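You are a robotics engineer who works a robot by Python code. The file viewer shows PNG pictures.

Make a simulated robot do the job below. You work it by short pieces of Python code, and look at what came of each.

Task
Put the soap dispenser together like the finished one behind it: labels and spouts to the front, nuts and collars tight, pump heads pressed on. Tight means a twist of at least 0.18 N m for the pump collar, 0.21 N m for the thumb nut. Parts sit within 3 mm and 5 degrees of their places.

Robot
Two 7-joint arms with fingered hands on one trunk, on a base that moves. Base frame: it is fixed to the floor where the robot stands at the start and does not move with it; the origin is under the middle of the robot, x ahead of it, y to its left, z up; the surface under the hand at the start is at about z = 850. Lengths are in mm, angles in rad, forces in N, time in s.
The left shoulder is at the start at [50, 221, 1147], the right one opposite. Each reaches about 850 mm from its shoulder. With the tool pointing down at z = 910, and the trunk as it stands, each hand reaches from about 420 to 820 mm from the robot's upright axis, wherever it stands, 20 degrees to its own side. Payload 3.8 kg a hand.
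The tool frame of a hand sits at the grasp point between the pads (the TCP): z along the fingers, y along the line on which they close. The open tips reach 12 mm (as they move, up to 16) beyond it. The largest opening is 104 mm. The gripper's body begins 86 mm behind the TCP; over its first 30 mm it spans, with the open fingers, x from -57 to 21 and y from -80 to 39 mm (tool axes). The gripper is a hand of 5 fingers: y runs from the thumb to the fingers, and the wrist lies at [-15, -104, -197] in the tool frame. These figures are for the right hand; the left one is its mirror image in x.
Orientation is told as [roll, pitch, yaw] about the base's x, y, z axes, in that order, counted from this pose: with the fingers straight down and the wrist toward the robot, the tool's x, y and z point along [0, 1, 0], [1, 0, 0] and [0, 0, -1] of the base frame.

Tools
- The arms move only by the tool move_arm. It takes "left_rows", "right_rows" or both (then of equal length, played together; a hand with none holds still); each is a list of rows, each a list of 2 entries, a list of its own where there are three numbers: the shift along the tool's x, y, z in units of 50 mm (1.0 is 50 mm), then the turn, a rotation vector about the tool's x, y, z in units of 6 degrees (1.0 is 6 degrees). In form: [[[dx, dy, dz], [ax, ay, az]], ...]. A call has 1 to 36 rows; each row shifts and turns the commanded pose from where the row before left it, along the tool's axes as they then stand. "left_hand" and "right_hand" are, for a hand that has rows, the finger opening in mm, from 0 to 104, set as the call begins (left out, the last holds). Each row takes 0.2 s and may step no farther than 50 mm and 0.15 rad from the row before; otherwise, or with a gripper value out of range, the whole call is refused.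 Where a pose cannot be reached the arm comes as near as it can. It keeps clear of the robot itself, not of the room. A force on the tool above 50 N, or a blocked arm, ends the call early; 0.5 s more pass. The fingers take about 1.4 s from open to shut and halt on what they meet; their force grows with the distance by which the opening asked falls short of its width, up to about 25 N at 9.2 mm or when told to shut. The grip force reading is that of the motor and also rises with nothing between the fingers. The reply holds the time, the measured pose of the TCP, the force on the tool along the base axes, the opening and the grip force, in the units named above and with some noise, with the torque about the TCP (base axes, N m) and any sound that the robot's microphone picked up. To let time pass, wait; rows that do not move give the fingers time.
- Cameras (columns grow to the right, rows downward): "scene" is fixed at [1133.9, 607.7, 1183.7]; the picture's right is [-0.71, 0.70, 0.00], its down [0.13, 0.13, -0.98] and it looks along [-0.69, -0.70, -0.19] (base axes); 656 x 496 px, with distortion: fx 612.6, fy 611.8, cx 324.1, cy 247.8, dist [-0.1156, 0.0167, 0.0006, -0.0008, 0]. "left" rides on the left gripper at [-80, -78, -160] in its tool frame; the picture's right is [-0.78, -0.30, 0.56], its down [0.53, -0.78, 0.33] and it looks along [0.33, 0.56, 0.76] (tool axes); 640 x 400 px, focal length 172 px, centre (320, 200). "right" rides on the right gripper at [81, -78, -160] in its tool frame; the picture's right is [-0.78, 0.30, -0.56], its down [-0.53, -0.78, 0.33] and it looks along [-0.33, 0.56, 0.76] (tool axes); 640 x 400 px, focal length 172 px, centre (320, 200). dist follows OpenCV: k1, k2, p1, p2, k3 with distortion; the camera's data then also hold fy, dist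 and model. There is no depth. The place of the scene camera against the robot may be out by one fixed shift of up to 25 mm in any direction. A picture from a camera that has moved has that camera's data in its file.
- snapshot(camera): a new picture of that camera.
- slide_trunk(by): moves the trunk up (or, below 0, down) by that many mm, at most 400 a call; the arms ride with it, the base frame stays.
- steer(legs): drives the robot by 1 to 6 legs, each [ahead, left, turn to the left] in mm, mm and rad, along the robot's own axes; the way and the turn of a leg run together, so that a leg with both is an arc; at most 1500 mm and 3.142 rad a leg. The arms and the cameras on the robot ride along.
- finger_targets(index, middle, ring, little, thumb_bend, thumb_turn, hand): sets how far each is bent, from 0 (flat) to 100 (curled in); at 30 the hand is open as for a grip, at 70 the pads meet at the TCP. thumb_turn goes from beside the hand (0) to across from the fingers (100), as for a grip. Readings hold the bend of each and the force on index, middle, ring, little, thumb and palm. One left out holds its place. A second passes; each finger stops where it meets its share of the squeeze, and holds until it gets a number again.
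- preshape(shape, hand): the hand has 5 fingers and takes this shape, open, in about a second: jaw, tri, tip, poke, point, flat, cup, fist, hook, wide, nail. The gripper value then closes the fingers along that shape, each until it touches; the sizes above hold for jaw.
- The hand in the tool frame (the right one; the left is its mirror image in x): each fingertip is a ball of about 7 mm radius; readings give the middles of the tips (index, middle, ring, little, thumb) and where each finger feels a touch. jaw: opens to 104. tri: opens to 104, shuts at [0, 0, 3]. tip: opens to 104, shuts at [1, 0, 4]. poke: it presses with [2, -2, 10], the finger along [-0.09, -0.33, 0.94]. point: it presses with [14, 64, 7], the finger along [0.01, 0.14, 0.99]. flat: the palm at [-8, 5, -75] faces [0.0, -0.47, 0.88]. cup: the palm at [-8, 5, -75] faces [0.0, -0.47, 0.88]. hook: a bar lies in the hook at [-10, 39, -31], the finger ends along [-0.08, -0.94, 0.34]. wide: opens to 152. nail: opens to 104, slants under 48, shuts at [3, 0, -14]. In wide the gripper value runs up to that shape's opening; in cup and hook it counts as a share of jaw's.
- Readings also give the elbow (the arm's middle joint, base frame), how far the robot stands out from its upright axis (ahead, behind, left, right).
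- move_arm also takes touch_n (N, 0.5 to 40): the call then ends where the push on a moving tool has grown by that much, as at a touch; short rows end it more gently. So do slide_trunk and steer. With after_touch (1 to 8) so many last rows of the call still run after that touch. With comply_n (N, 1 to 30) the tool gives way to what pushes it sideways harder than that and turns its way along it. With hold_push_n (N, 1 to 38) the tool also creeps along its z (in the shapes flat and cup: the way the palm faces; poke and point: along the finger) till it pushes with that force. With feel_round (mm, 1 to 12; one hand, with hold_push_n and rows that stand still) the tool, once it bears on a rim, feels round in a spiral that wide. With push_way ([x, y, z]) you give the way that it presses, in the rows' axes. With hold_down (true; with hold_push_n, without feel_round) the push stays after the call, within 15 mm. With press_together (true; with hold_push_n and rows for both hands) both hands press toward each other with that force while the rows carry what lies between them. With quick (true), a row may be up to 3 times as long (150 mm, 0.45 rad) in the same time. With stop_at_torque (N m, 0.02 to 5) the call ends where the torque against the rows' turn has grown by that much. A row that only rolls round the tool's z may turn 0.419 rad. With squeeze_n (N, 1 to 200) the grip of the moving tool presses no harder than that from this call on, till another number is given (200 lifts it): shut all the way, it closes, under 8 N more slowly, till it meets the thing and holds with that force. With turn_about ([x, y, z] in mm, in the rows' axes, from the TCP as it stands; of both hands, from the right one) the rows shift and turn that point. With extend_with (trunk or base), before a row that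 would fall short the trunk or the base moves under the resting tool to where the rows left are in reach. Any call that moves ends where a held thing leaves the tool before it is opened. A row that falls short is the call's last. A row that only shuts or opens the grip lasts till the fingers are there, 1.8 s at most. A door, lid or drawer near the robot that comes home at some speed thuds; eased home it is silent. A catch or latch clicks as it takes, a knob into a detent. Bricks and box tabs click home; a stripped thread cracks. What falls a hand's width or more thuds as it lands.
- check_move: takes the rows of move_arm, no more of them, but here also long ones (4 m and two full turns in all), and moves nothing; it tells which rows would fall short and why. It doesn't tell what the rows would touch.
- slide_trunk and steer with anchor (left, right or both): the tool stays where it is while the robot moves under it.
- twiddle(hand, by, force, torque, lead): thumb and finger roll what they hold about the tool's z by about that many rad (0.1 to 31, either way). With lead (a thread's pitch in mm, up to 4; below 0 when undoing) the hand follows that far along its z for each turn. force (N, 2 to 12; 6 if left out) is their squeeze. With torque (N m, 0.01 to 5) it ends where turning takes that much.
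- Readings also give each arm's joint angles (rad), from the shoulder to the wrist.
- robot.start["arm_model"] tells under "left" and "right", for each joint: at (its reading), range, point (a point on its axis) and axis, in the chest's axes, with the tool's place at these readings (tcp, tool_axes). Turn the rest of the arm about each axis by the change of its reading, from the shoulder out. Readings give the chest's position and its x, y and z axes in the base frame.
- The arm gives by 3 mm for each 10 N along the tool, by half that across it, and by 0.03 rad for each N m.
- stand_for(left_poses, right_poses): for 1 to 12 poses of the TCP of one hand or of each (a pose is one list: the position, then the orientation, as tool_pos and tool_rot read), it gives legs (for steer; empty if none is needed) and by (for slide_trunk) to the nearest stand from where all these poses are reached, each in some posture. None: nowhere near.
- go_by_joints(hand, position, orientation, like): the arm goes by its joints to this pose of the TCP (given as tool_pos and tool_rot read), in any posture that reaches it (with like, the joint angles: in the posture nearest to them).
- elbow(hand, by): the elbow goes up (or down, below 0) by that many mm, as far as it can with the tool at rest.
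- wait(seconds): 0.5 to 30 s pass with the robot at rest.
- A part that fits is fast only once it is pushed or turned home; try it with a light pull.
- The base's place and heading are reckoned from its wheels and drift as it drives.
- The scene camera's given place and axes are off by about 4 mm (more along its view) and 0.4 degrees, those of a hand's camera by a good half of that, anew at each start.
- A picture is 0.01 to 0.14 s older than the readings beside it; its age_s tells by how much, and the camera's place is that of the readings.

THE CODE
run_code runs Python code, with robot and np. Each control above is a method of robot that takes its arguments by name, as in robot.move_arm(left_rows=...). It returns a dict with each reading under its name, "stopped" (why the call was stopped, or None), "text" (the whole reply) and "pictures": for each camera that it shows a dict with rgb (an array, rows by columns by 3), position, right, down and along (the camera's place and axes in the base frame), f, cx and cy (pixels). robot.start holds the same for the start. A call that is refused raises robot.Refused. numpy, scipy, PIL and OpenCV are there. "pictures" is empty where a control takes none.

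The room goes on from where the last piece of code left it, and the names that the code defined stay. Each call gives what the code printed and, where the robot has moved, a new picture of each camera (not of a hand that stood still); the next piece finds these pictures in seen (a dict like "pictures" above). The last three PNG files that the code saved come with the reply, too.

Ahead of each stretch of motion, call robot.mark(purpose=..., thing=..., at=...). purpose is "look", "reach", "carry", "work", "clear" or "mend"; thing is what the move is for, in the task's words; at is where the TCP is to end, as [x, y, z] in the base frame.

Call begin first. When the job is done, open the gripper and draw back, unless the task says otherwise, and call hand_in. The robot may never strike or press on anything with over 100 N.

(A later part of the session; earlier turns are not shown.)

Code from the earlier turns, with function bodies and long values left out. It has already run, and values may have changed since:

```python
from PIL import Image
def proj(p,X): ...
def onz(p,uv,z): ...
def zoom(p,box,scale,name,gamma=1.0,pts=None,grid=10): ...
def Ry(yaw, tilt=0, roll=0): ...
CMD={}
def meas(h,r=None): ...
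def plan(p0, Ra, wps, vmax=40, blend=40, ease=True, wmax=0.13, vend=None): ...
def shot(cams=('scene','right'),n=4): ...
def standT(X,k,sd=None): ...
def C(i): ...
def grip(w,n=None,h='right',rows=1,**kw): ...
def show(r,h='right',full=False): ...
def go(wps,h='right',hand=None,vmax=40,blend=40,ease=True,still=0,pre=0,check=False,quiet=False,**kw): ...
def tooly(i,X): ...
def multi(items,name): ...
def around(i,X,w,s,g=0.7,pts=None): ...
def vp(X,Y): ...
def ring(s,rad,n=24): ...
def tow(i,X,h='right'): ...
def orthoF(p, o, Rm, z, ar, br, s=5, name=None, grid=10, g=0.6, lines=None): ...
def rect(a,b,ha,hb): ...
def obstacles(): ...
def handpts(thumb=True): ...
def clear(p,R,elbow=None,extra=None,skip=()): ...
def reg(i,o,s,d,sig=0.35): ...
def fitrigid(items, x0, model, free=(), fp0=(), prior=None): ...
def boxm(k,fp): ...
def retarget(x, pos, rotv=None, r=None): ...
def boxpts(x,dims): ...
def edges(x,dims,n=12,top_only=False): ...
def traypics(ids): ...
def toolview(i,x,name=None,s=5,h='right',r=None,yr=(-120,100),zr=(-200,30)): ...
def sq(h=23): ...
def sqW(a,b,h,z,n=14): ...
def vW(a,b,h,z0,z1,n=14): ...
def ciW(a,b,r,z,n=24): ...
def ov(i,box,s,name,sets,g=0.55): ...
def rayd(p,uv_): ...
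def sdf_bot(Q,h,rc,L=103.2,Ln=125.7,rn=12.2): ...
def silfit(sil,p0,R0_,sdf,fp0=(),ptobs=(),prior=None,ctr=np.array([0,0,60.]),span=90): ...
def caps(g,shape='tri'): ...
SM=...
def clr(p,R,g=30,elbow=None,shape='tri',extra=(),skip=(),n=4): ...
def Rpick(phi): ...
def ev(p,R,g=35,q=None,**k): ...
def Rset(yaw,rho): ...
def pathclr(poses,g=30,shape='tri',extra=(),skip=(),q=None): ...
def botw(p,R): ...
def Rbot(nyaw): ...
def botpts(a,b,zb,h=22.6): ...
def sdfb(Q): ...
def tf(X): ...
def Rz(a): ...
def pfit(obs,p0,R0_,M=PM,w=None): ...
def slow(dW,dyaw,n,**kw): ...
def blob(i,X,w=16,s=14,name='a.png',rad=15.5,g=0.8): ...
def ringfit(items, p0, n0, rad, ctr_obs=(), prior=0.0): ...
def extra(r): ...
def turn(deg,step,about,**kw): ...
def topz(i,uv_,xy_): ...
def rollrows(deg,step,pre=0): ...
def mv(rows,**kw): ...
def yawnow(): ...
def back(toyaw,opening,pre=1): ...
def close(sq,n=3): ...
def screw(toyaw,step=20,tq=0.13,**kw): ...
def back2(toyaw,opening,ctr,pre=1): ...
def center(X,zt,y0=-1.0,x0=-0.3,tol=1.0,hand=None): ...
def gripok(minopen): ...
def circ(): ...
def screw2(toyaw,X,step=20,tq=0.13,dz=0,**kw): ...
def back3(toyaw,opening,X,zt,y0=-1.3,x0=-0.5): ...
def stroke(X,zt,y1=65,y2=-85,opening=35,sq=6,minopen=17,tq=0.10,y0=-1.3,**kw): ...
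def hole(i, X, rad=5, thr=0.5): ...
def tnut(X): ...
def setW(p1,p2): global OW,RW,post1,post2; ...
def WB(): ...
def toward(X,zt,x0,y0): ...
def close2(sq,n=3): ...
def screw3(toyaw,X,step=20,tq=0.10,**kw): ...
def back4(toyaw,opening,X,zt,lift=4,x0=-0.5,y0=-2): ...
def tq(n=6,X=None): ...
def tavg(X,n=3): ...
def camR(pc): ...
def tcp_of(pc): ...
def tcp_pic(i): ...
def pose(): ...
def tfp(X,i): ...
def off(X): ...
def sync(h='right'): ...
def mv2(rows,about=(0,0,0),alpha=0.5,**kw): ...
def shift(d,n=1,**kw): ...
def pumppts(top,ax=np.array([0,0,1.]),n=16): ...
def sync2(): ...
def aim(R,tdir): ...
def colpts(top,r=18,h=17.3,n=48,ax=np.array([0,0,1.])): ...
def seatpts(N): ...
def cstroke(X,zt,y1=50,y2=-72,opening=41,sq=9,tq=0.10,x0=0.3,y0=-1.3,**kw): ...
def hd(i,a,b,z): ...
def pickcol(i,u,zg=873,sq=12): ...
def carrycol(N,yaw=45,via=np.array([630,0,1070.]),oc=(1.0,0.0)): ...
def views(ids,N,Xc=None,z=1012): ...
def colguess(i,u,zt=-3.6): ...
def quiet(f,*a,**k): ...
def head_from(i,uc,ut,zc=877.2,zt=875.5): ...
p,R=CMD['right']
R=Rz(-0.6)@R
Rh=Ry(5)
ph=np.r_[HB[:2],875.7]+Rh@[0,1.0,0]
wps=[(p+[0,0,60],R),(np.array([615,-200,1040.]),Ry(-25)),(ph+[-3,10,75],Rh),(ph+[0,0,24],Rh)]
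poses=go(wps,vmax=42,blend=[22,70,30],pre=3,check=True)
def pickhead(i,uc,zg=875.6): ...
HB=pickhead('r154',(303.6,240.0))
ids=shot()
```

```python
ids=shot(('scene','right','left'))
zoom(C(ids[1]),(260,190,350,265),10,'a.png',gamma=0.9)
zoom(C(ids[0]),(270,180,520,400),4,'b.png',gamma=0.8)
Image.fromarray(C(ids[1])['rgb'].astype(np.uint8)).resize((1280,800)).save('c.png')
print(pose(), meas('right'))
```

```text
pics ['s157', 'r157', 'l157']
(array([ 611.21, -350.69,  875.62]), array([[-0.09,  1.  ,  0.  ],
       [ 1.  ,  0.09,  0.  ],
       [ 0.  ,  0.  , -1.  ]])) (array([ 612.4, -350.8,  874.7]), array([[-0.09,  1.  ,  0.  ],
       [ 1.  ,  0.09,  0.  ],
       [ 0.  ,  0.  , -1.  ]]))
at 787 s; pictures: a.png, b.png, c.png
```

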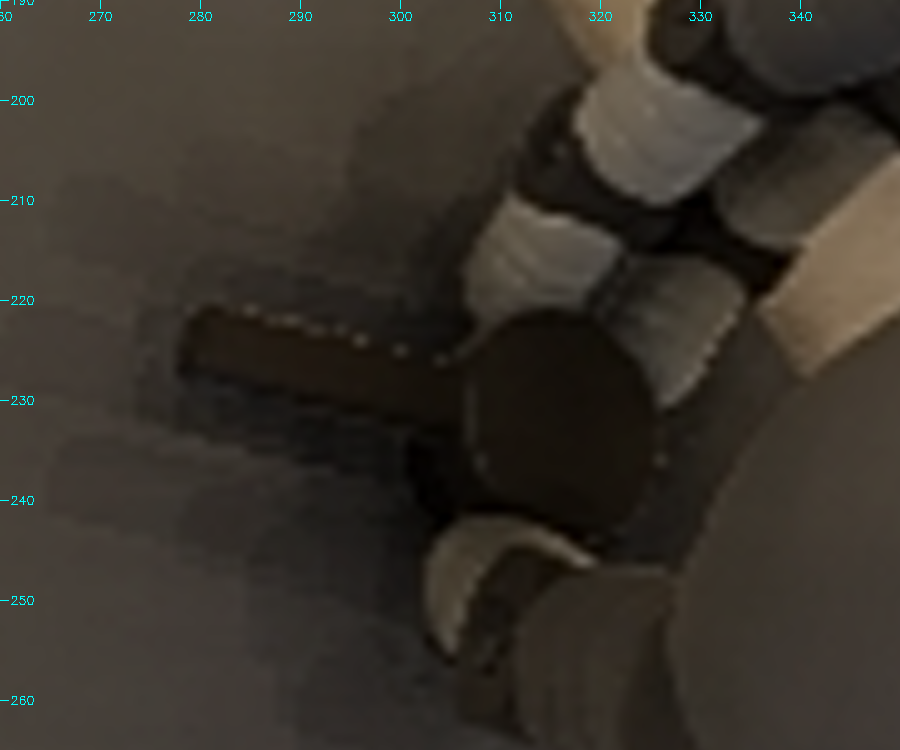

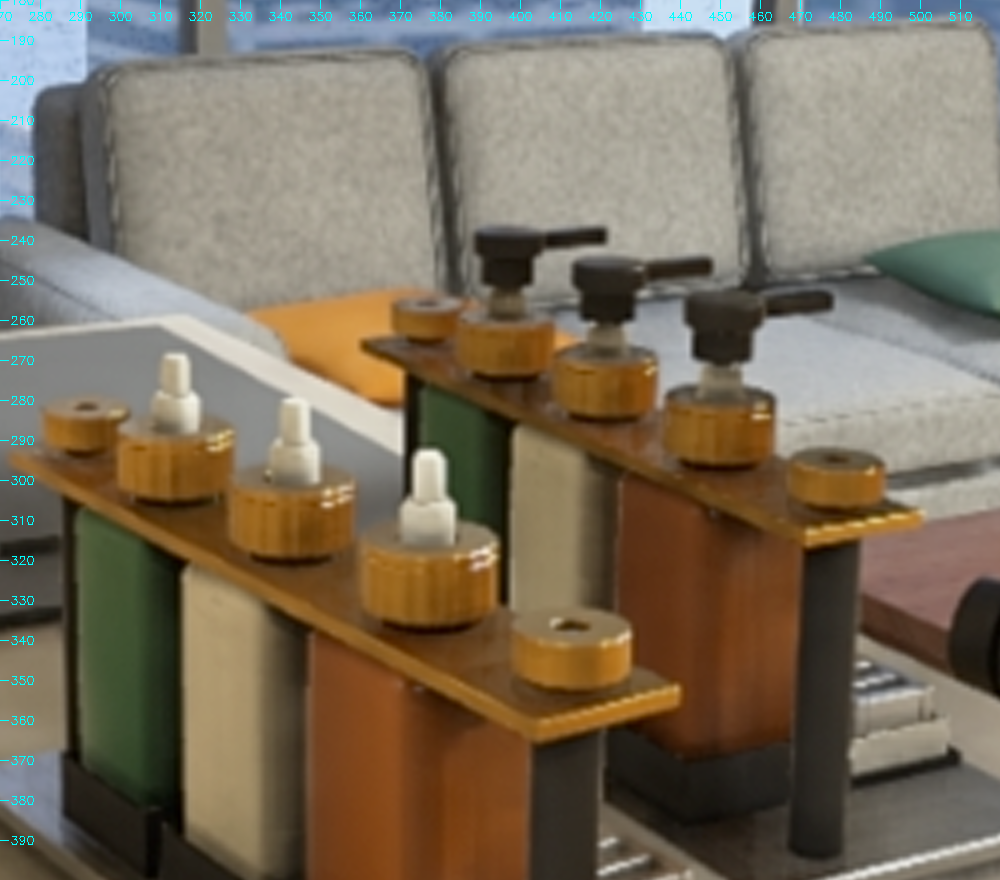

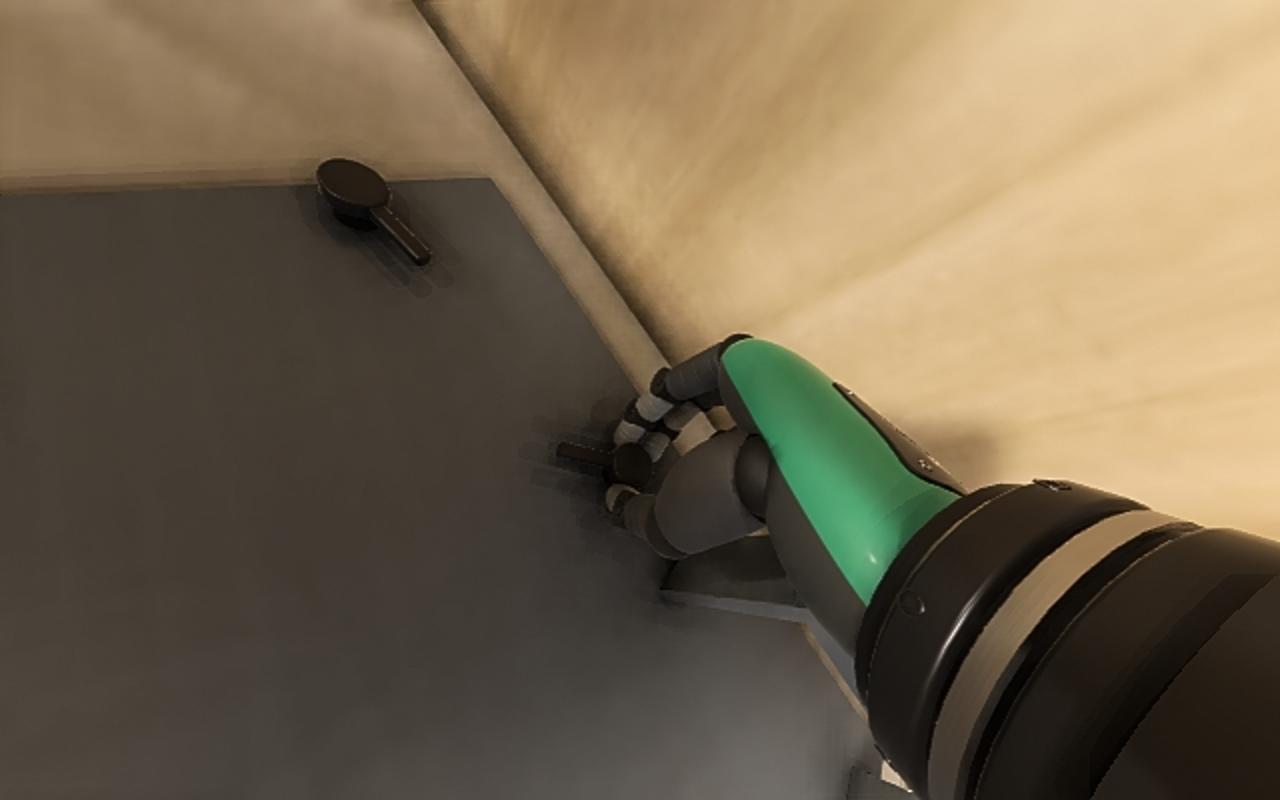

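```python
def headpts(c,hdg,ax=None):
    c=np.array(c,float); t=np.linspace(0,6.283,40)
    disc=[c+[12*np.cos(a),12*np.sin(a),0] for a in t]
    e=np.array([np.cos(np.radians(hdg)),np.sin(np.radians(hdg)),0]); n=np.array([-e[1],e[0],0])
    sp=[c+e*r+n*s+[0,0,-1.5] for r in np.linspace(12,41,12) for s in (-3,3)]
    sp2=[c+e*r+n*s+[0,0,-7.5] for r in (41,) for s in (-3,3)]
    return [np.array(disc),np.array(sp+sp2)]
c,h,L=head_from('r157',(316.2,232.3),(280.5,223.9)); print(c,h,L,yawnow(),tfp(c,'r157'))
ov('r157',(270,205,340,255),14,'a.png',headpts(c,h),g=0.65)
NG=np.array([655.3,89.4,985.5]);NC=np.array([670.7,154.5,985.5]);NO=np.array([686.7,218.4,985.5])
print({k:v for k,v in SM.items()})
p0,R_=CMD['right']; 
yawB=166.5-(h-yawnow()); print(yawB)
```

```text
[ 610.73 -350.43  877.2 ] 111.10609821693625 40.3521772936494 5.271211715203574 [ 0.3 -0.5 -1.6]
{'headA': (644.4, -169, 13, 877), 'headB': (612.5, -351, 13, 877), 'headC': (419, -167.5, 13, 877), 'post1': (642.5, 32.9, 15, 987), 'post2': (700.5, 275.6, 15, 987), 'green': (656.4511978188286, 89.98785287658083, 31, 963), 'greenN': (654.8, 89.3, 19, 992), 'orange': (687.132369610149, 218.37268725164043, 31, 963), 'orangeN': (686.2, 218.5, 19, 992), 'cream': (671.7917837144888, 154.18027006411063, 31, 963), 'creamN': (670.3, 154.5, 19, 992), 'orangeP': (686.2, 218.5, 4.2, 1014), 'creamP': (670.3, 154.5, 4.2, 1014), 'greenP': (654.8, 89.3, 4.2, 1014), 'greenB': (654.8, 89.3, 7, 1002), 'creamB': (670.3, 154.5, 7, 1002), 'orangeB': (686.2, 218.5, 7, 1002)}
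60.66511349826733
at 787 s; pictures: a.png
```

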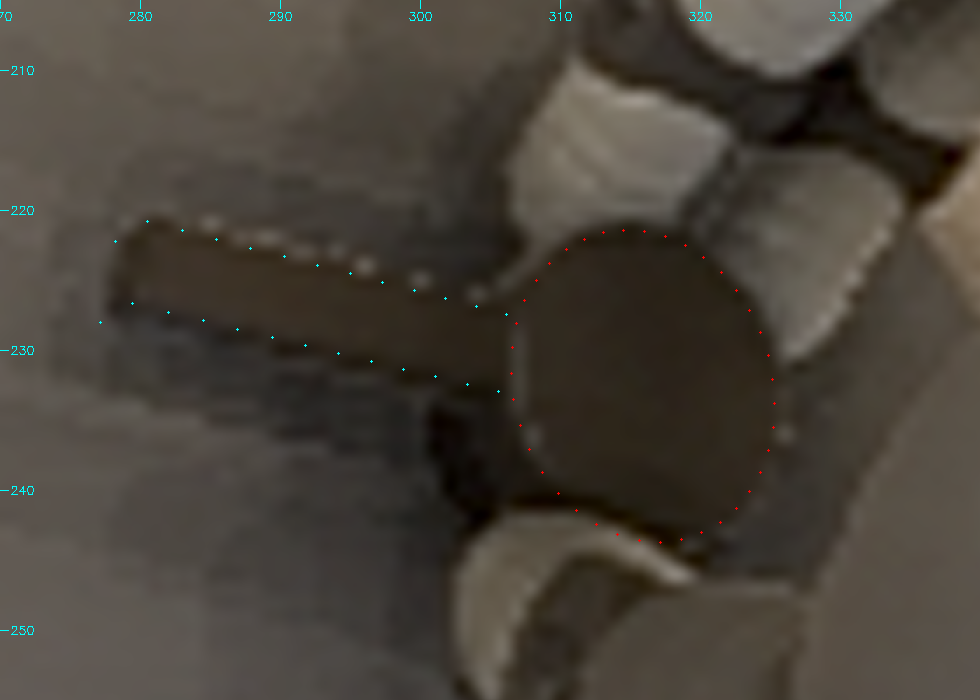

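```python
SM.pop('headB',None)
sync2(); p0,R_=CMD['right']
Rp=Ry(60.5)
hov=np.r_[NO[:2],1038]-Rp@np.array([0.3,-0.5,0])
wps=[(p0+[0,0,45],R_),(np.array([610,-290,1020]),Ry(12)),(np.array([650,60,1075]),Ry(48)),(np.r_[hov[:2],1070],Rp),(hov,Rp)]
poses=plan(p0,R_,wps,32,[25,60,60,25])
ex=[((0,0,3),(0,0,8),9),((0,0,3),(39,-11,3),4)]
pathclr(poses[2:],19,'tri',ex)
go(wps,vmax=32,blend=[25,60,60,25],check=True); print(len(poses))
```

```text
margin 0.66 [('orangeP', 7), ('orangeB', 19), ('orangeN', 29), ('wall', 37), ('rack', 38), ('creamP', 40), ('greenP', 42)]
24 every row is in reach
24
at 787 s; pictures: scene
```

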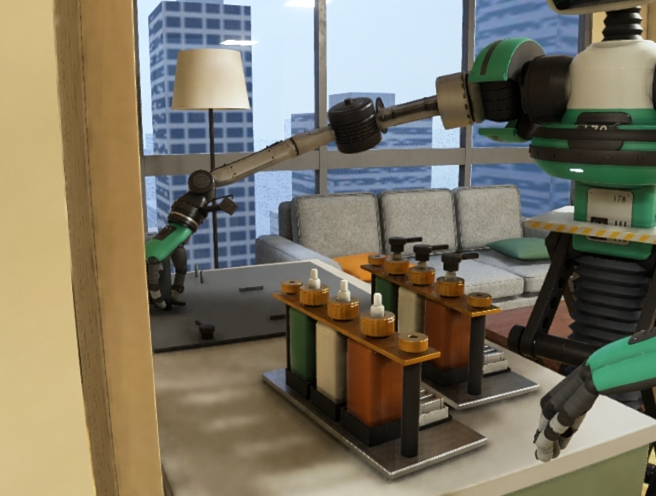

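```python
robot.mark(purpose='carry',thing='pump head',at=[float(NO[0]),float(NO[1]),1020.])
r=go([(p0+[0,0,22],R_)],vmax=12)
show(r,'right',True)
ids=shot(('right',)); zoom(C(ids[0]),(270,205,340,255),10,'a.png',gamma=0.65)
print({k:v for k,v in r.items() if k.startswith('right_') and ('open' in k or 'finger' in k)})
```

```text
t=787.9 right pos [ 612.4 -351.6  897.9] yaw/tilt/roll [ 5.33 -0.17  0.17] F [0.4, 0.1, 0.8] T [-0.01, 0.02, 0.0] open 19.0 grip 9.7 ff [4.3, 4.7, 0.0, 0.0, 8.8, 0.0] elbow [226.1, -241.3, 1197.2] stopped=None
    cmd-meas [-0.6  0.9 -0.7] [-0.03  0.02 -0.03] rows 4
t=787.9 right pos [ 612.4 -351.6  897.9] yaw/tilt/roll [ 5.33 -0.17  0.17] F [0.4, 0.1, 0.8] T [-0.01, 0.02, 0.0] open 19.0 grip 9.7 ff [4.3, 4.7, 0.0, 0.0, 8.8, 0.0] elbow [226.1, -241.3, 1197.2] stopped=None
    {'right_touch': [[6.7, 11.3, 4.6], [-6.3, 11.3, 3.2], None, None, [0.5, -12.7, 3.2]]}
    tips [[9.0, 15.5, 4.8], [-7.2, 14.4, 4.1], [-24.9, -5.4, -65.2], [-37.2, -5.8, -70.5], [0.0, -19.2, 3.2]] q [1.278, 1.101, -1.592, 0.761, 2.136, -0.686, -0.712] chest [40.0, 228.3, 1254.6]
pics ['r158']
{'right_opening': 19.0, 'right_finger forces': [4.3, 4.7, 0.0, 0.0, 8.8, 0.0], 'right_fingertips': [[9.0, 15.5, 4.8], [-7.2, 14.4, 4.1], [-24.9, -5.4, -65.2], [-37.2, -5.8, -70.5], [0.0, -19.2, 3.2]]}
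at 788 s; pictures: scene, right, a.png
```

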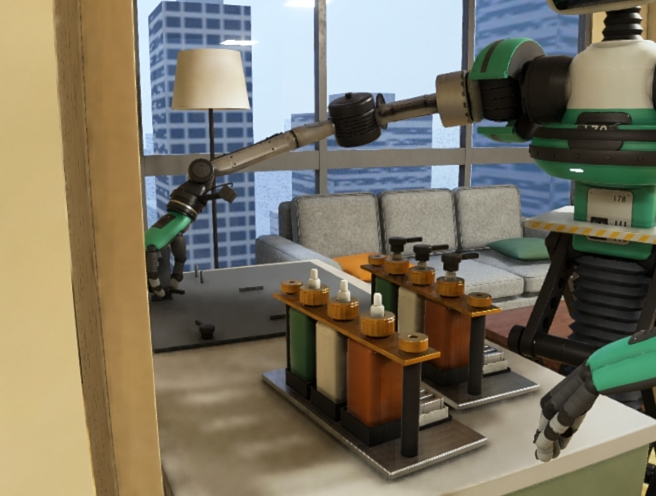

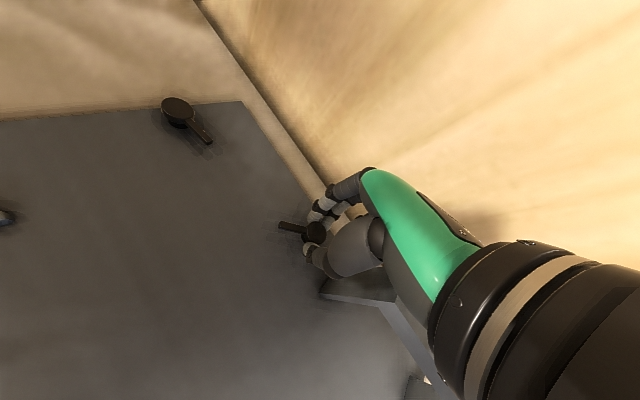

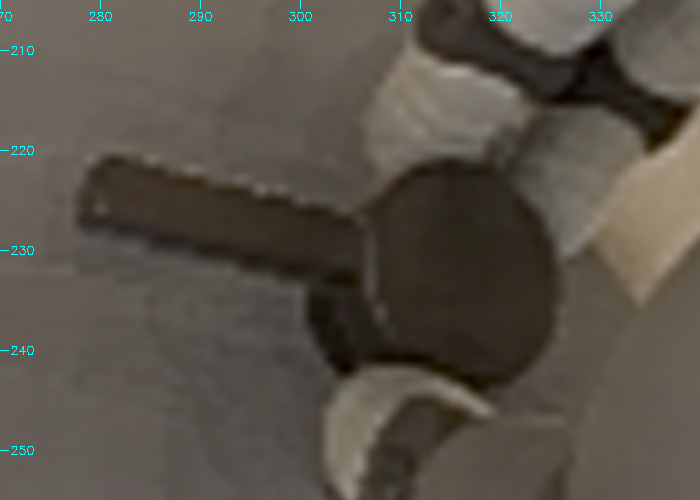

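```python
wps=[(p0+[0,0,55],R_)]+wps[1:]
r=go(wps,vmax=32,blend=[25,60,60,25],still=1)
ids=shot(('scene','right','left'))
def hv(ids,N,c=None,h=166.5):
    sets=[seatpts(N)]
    if c is not None:
        t=np.linspace(0,6.283,30)
        sk=np.array([np.array(c)+[8.5*np.cos(a),8.5*np.sin(a),-18.5] for a in t])
        sets=sets+headpts(c,h)+[sk]
    P=np.r_[N[:2],1016]
    u=proj(C(ids[0]),P); ov(ids[0],(int(u[0])-30,int(u[1])-34,int(u[0])+50,int(u[1])+34),11,'a.png',sets,g=0.7)
    ov(ids[1],(270,200,345,265),12,'b.png',sets,g=0.8)
    u=proj(C(ids[2]),P); ov(ids[2],(int(u[0])-32,int(u[1])-28,int(u[0])+34,int(u[1])+28),13,'c.png',sets,g=0.7)
pt,Rt=tcp_pic(ids[1]); c=pt+Rt@np.array([0.3,-0.5,-1.6]); print(c,c-NO,yawnow())
hv(ids,NO,c,yawnow()+105.8)
```

```text
t=793.5 right pos [ 688.5  218.6 1035.3] yaw/tilt/roll [60.5   0.06 -0.29] F [0.0, 1.0, -0.1] T [-0.01, -0.02, 0.01] open 18.5 grip 10.2 ff [5.2, 5.0, 0.0, 0.0, 9.2, 0.0] elbow [365.7, -48.4, 1242.9] stopped=None
    cmd-meas [-1.3  0.1  2.7] [ 0.19  0.22 -0.  ] rows 25
pics ['s159', 'r159', 'l159']
[ 687.08  218.25 1036.76] [ 0.38 -0.15 51.26] 60.50434316581494
at 793 s; pictures: scene, right, a.png, b.png, c.png
```

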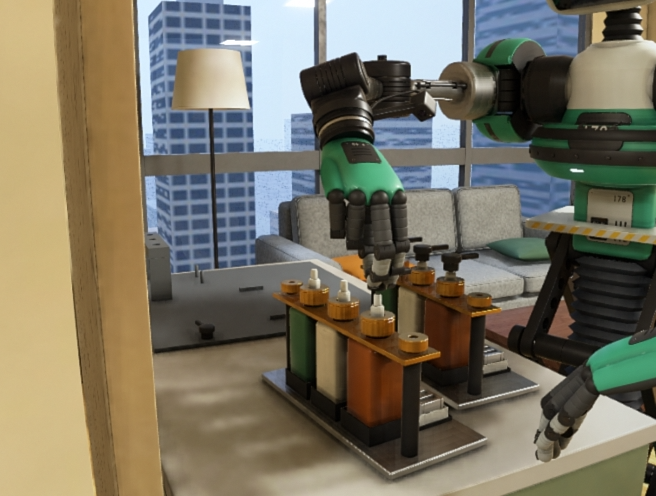

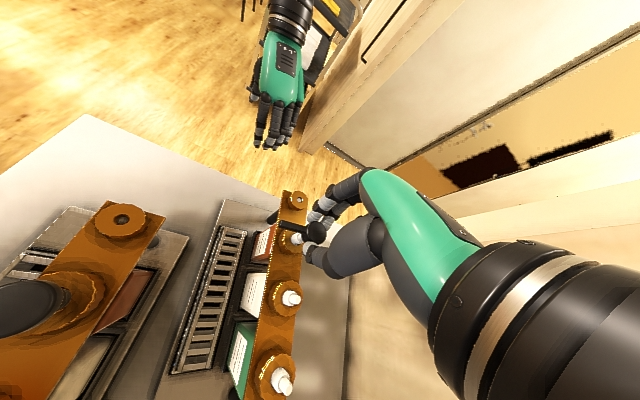

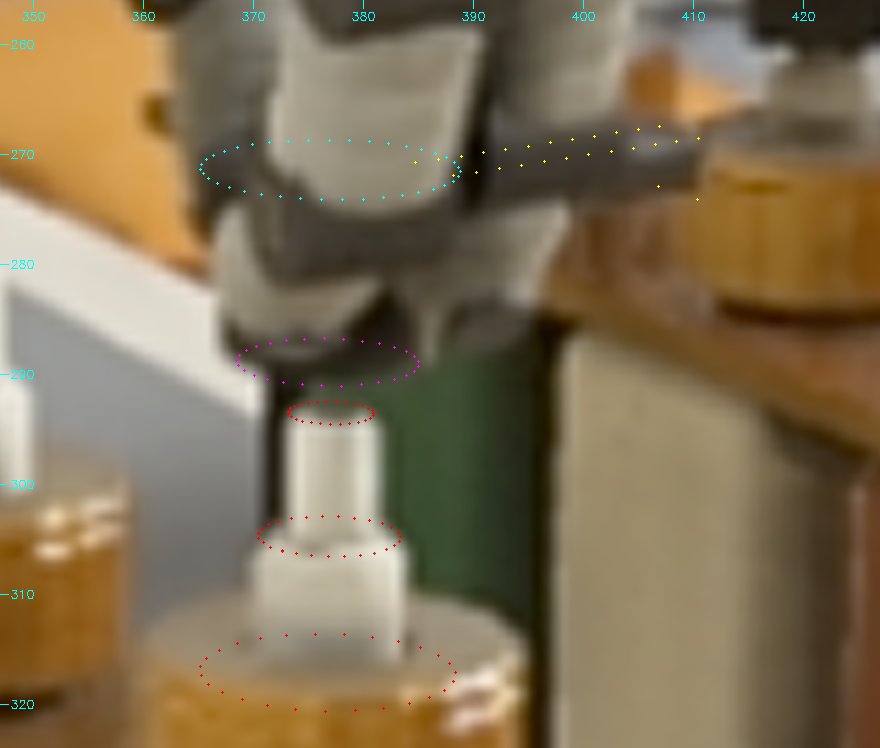

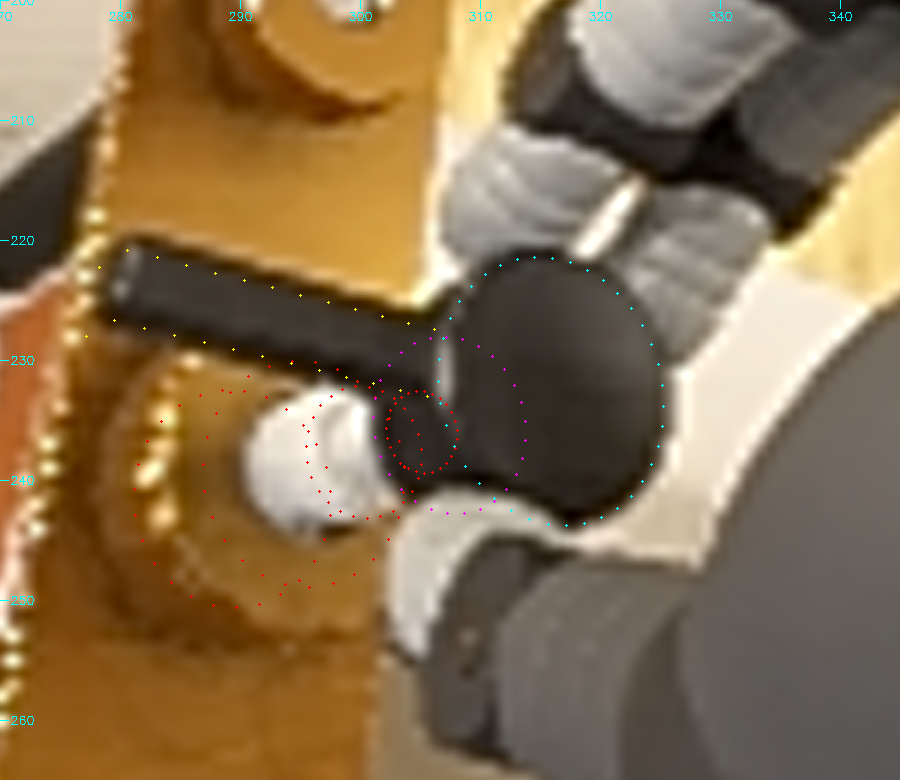

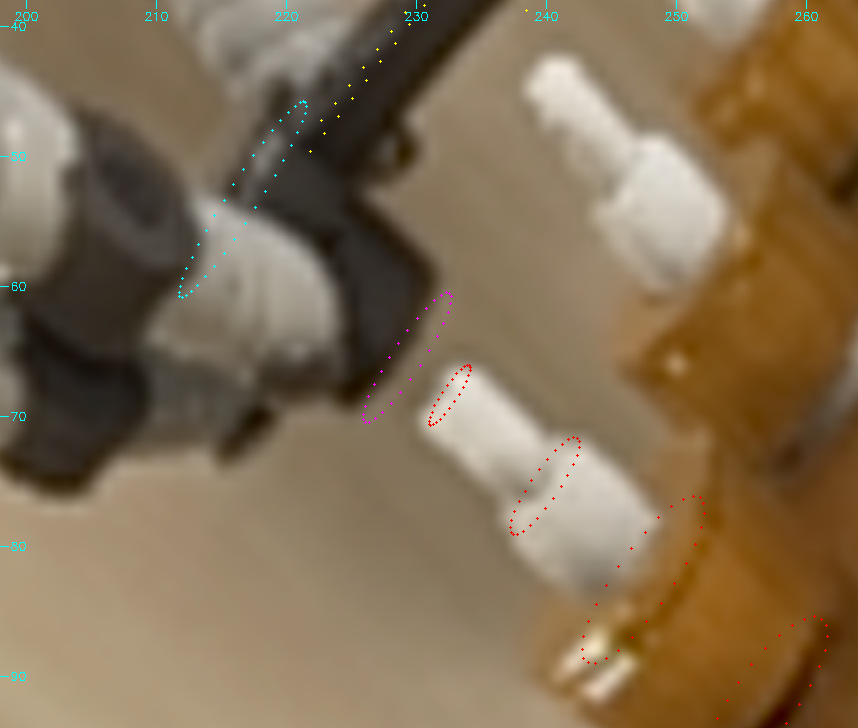

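```python
CMD['right']=(np.array([687.3,218.4,1036.5]),CMD['right'][1])
p,R=CMD['right']
r=go([(p+[-0.3,0.3,-17],R)],vmax=2.0,ease=False,touch_n=3.5)
print(extra(r)); print(pose()[0])
ids=shot(('scene','right','left'))
pt,Rt=tcp_pic(ids[1]); c=pt+Rt@np.array([0.3,-0.5,-1.6]); print(c,c-NO,yawnow())
hv(ids,NO,c,yawnow()+105.8)
```

```text
t=795.2 right pos [ 686.8  217.7 1030.3] yaw/tilt/roll [60.5  -0.06 -0.29] F [0.2, 0.7, 1.9] T [-0.02, -0.01, 0.02] open 18.5 grip 9.7 ff [5.7, 5.2, 0.1, 0.0, 10.0, 0.1] elbow [367.7, -51.8, 1237.9] stopped=stopped in row 6 (right hand): the force on the tool changed by as much as was asked; the commanded pose now lies on the row's line, as far along as the tool got
    cmd-meas [0.4 0.8 0. ] [ 0.09  0.28 -0.  ] rows 9
["right joints allow a turn about the tool's z of: [2.094, -0.349]", "stopped in row 6 (right hand): the force on the tool changed by as much as was asked; the commanded pose now lies on the row's line, as far along as the tool got"]
[ 686.41  216.98 1031.28]
pics ['s160', 'r160', 'l160']
[ 685.89  216.7  1032.88] [-0.81 -1.7  47.38] 60.50434316581494
at 795 s; pictures: scene, right, a.png, b.png, c.png
```

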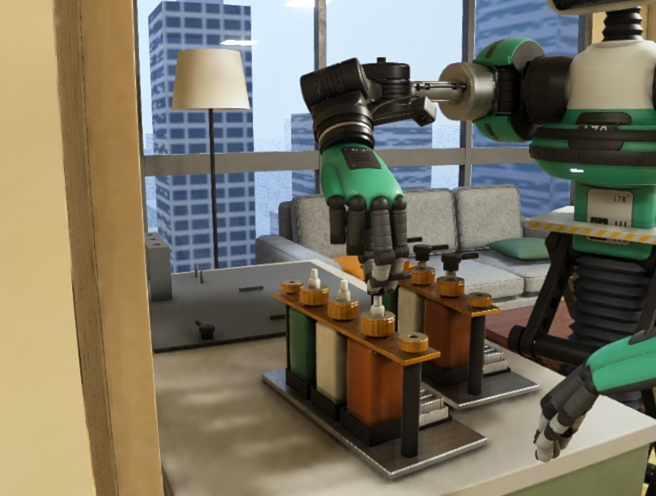

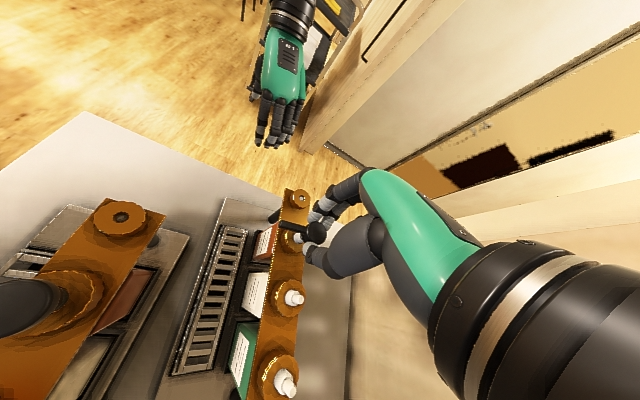

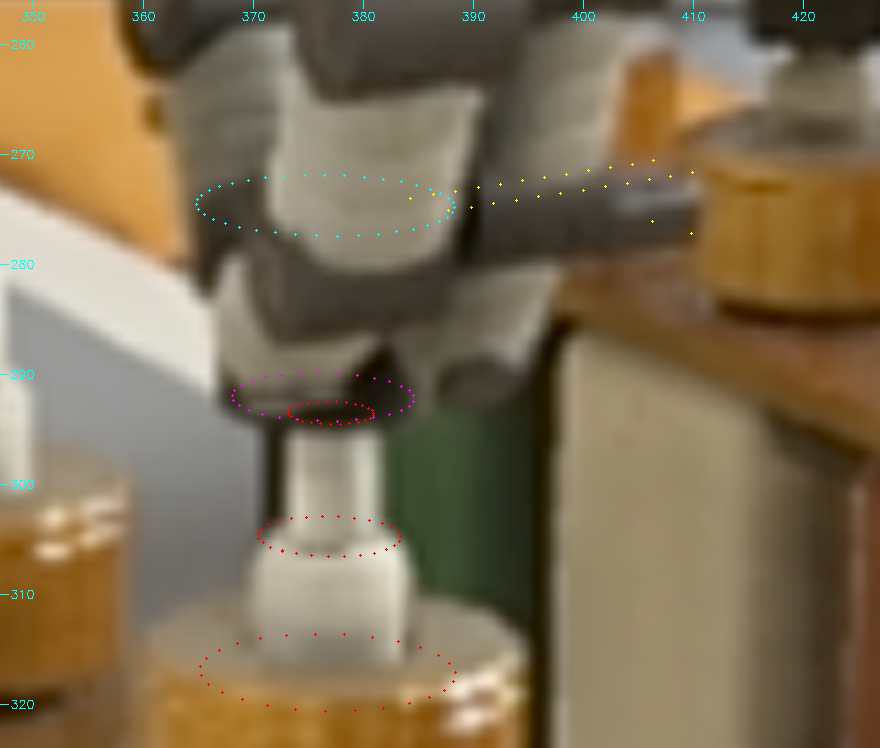

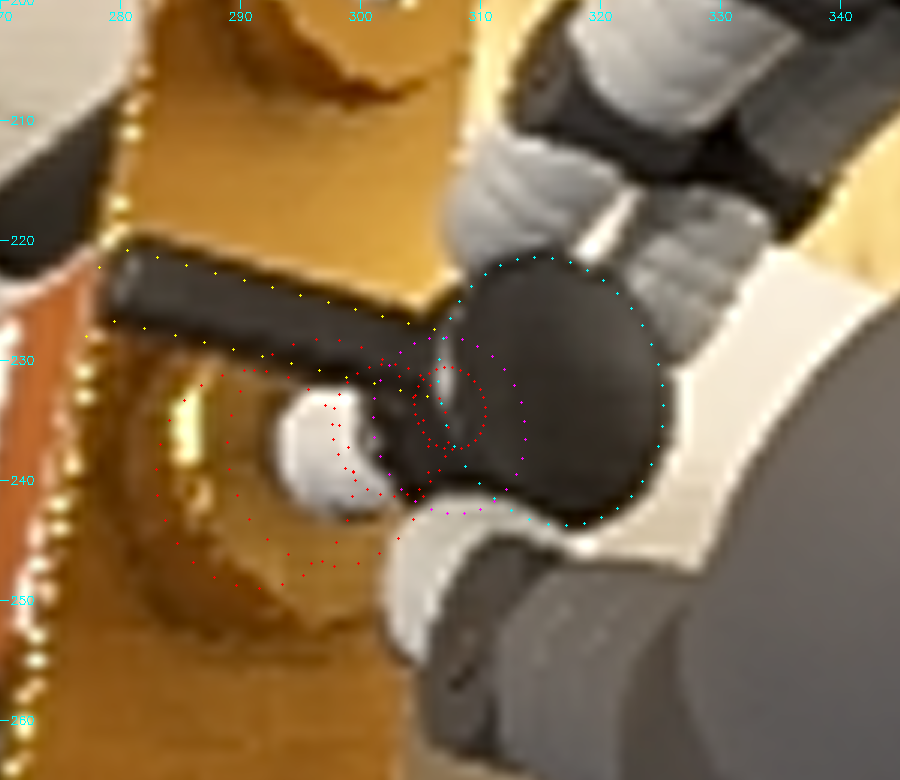

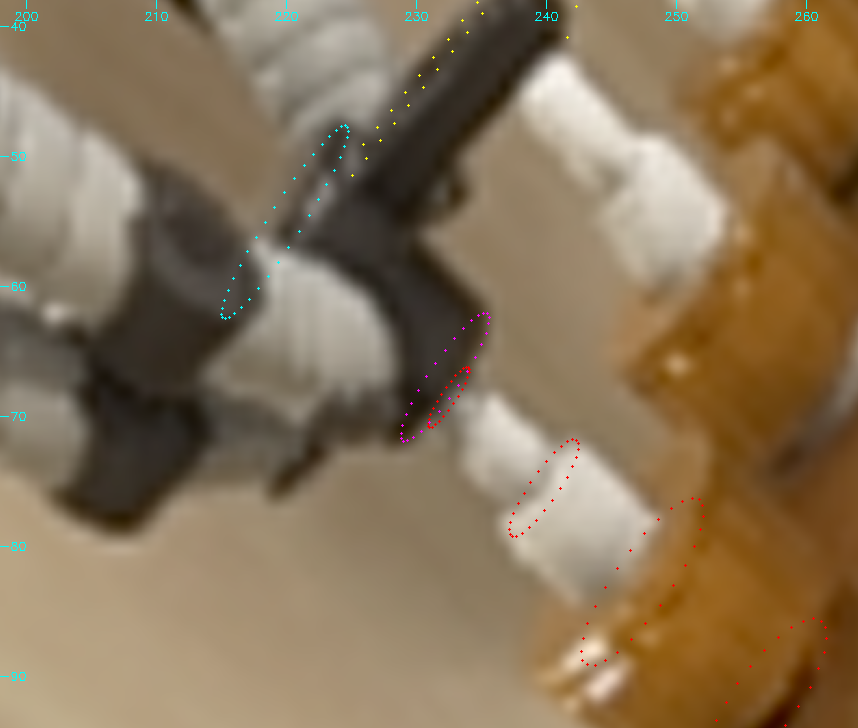

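```python
p,R=CMD['right']
r=go([(p+[0.9,1.6,0.8],R)],vmax=2.0,ease=False,still=1)
p,R=CMD['right']
r=go([(p+[0,0,-12],R)],vmax=1.5,ease=False,touch_n=5)
print(extra(r)); print(pose()[0])
ids=shot(('scene','right','left'))
pt,Rt=tcp_pic(ids[1]); c=pt+Rt@np.array([0.3,-0.5,-1.6]); print(c,c-NO,yawnow())
hv(ids,NO,c,yawnow()+105.8)
```

```text
t=796.3 right pos [ 689.2  219.  1030.6] yaw/tilt/roll [60.39  0.06 -0.17] F [-0.5, 0.8, 0.0] T [0.0, 0.03, 0.01] open 19.3 grip 9.8 ff [5.4, 4.1, 0.1, 0.0, 9.5, 0.0] elbow [367.5, -47.5, 1242.3] stopped=None
    cmd-meas [-1.1  1.1  0.5] [0.13 0.12 0.11] rows 3
t=798.3 right pos [ 688.6  218.9 1025.6] yaw/tilt/roll [60.39  0.06 -0.17] F [-0.5, 0.5, 0.8] T [0.03, 0.0, -0.01] open 16.7 grip 9.6 ff [5.0, 3.9, 0.0, 0.0, 8.4, 0.0] elbow [369.1, -46.9, 1238.9] stopped=stopped in row 8 (right hand): the force on the tool changed by as much as was asked; the commanded pose now lies on the row's line, as far along as the tool got
    cmd-meas [-0.5  1.2  0. ] [0.13 0.12 0.11] rows 8
["right joints allow a turn about the tool's z of: [2.094, -0.349]", "stopped in row 8 (right hand): the force on the tool changed by as much as was asked; the commanded pose now lies on the row's line, as far along as the tool got"]
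[ 687.86  219.75 1025.16]
pics ['s161', 'r161', 'l161']
[ 687.34  219.47 1026.76] [ 0.64  1.07 41.26] 60.389751606788785
at 798 s; pictures: scene, right, a.png, b.png, c.png
```

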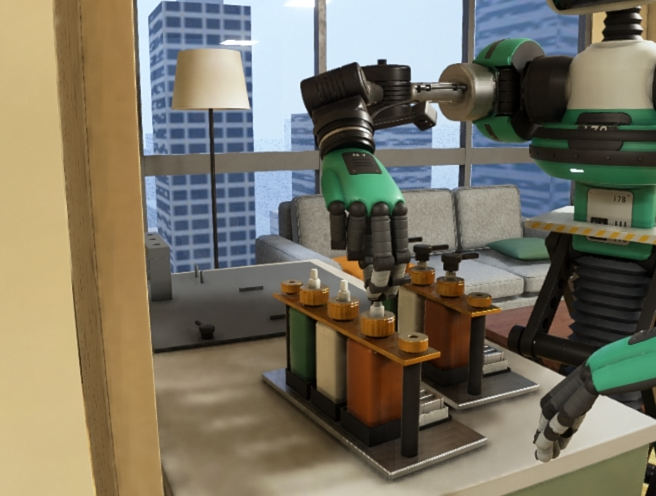

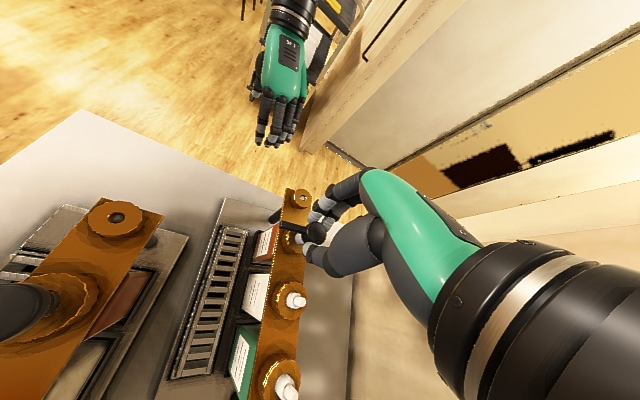

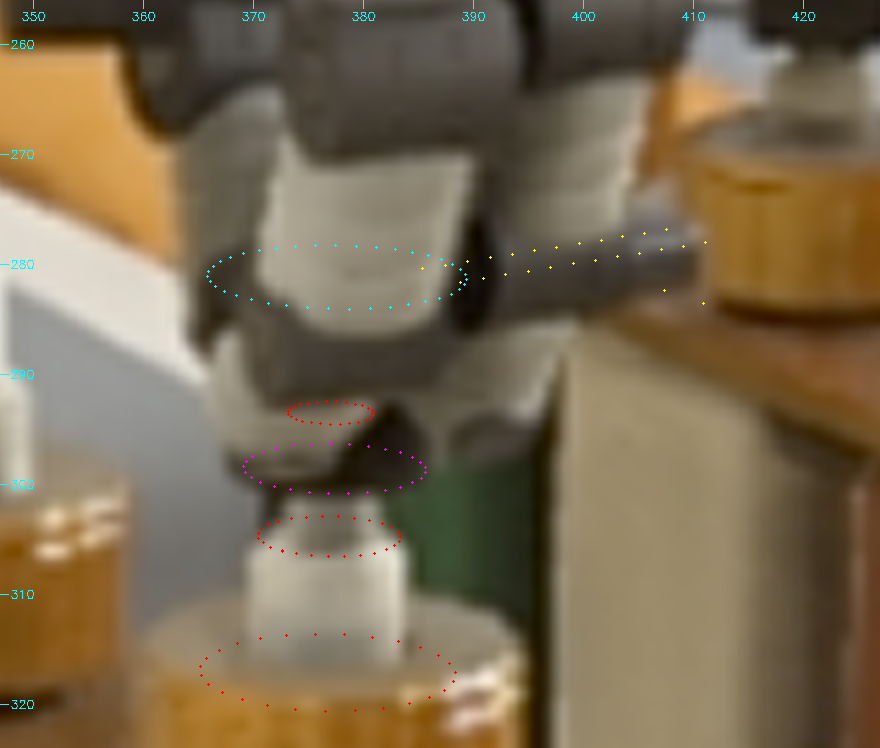

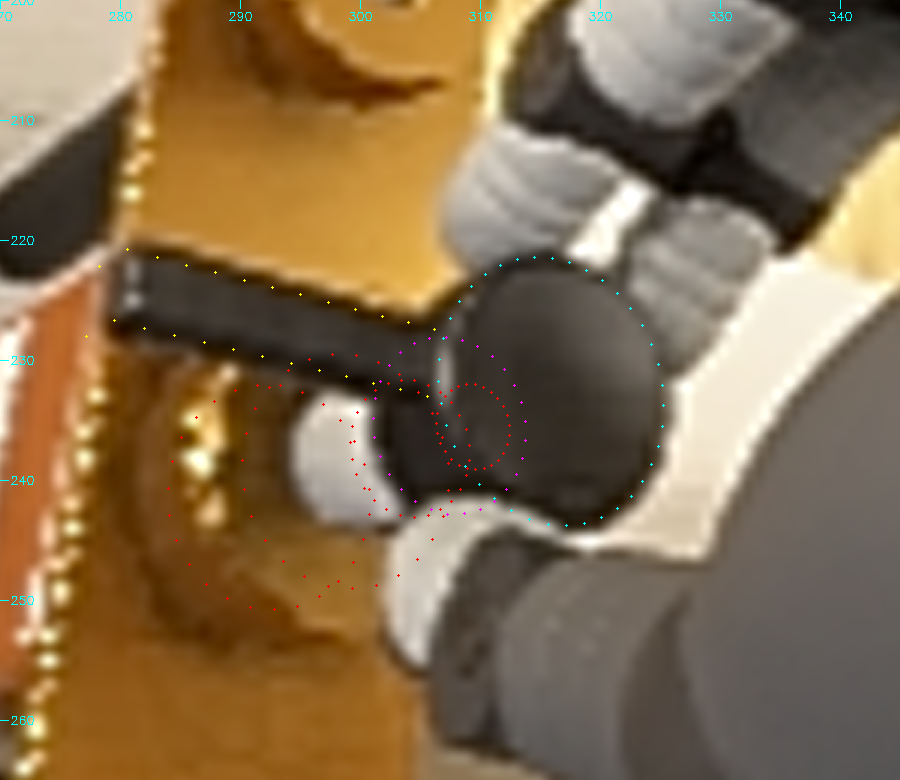

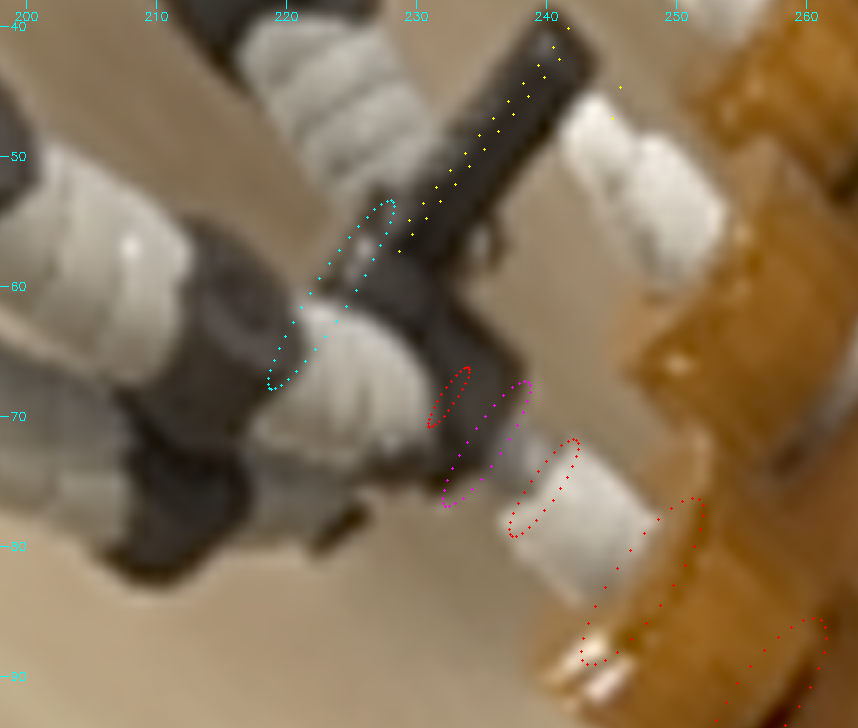

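```python
robot.mark(purpose='work',thing='pump head',at=[float(NO[0]),float(NO[1]),1020.])
r=grip(11,18,rows=2)
p,R=CMD['right']
r=go([(p+[-0.3,-0.3,-11],R)],vmax=1.4,ease=False,touch_n=20)
print(extra(r)); print(pose()[0]); show(r,'right',True)
ids=shot(('scene','right','left'))
pt,Rt=tcp_pic(ids[1]); c=pt+Rt@np.array([0.3,-0.5,-1.6]); print(c,c-NO,yawnow())
hv(ids,NO,c,yawnow()+105.8)
```

```text
t=799.0 right pos [ 688.5  218.9 1025.5] yaw/tilt/roll [60.5  -0.06 -0.11] F [-0.5, -0.1, 0.3] T [0.02, 0.01, -0.02] open 16.9 grip 15.9 ff [8.6, 7.6, 0.0, 0.0, 14.3, 0.0] elbow [366.8, -49.9, 1238.3] stopped=None
    {'right_mean force': [-0.36, -0.32, 1.13], 'right_touch': [[6.0, 11.7, 3.9], [-6.0, 11.4, 4.7], None, None, [-0.1, -12.8, 3.5]]}
    tips [[7.6, 14.9, 3.9], [-9.1, 13.7, 3.8], [-24.9, -4.1, -65.1], [-36.5, -6.2, -70.9], [0.0, -18.3, 3.4]] q [1.569, 0.29, -1.574, 0.922, 1.85, -0.948, -0.529] chest [40.0, 228.4, 1254.2]
t=801.0 right pos [ 687.2  219.2 1019.4] yaw/tilt/roll [60.33  0.   -0.17] F [1.3, 0.6, 7.2] T [0.03, 0.0, 0.01] open 17.7 grip 17.5 ff [11.2, 10.1, 0.1, 0.1, 17.6, 0.0] elbow [368.7, -47.6, 1233.9] stopped=None
    {'heard': 'snap'}
    cmd-meas [ 0.6  0.6 -4.8] [0.08 0.15 0.17] rows 8
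["right joints allow a turn about the tool's z of: [2.094, -0.349]", 'heard: snap']
[ 687.27  219.63 1018.98]
t=801.0 right pos [ 687.2  219.2 1019.4] yaw/tilt/roll [60.33  0.   -0.17] F [1.3, 0.6, 7.2] T [0.03, 0.0, 0.01] open 17.7 grip 17.5 ff [11.2, 10.1, 0.1, 0.1, 17.6, 0.0] elbow [368.7, -47.6, 1233.9] stopped=None
    {'right_touch': [[6.3, 10.3, 4.0], [-6.4, 10.7, 4.0], None, None, [-0.4, -13.8, 2.6]], 'heard': 'snap'}
    tips [[7.6, 14.9, 3.9], [-7.6, 13.7, 3.9], [-24.9, -4.1, -65.1], [-36.5, -6.2, -70.9], [-1.5, -18.3, 1.2]] q [1.557, 0.288, -1.571, 0.916, 1.845, -0.941, -0.536] chest [38.9, 227.9, 1252.7]
pics ['s162', 'r162', 'l162']
[ 686.76  219.34 1020.57] [ 0.06  0.94 35.07] 60.33245582727568
at 801 s; pictures: scene, right, a.png, b.png, c.png
```

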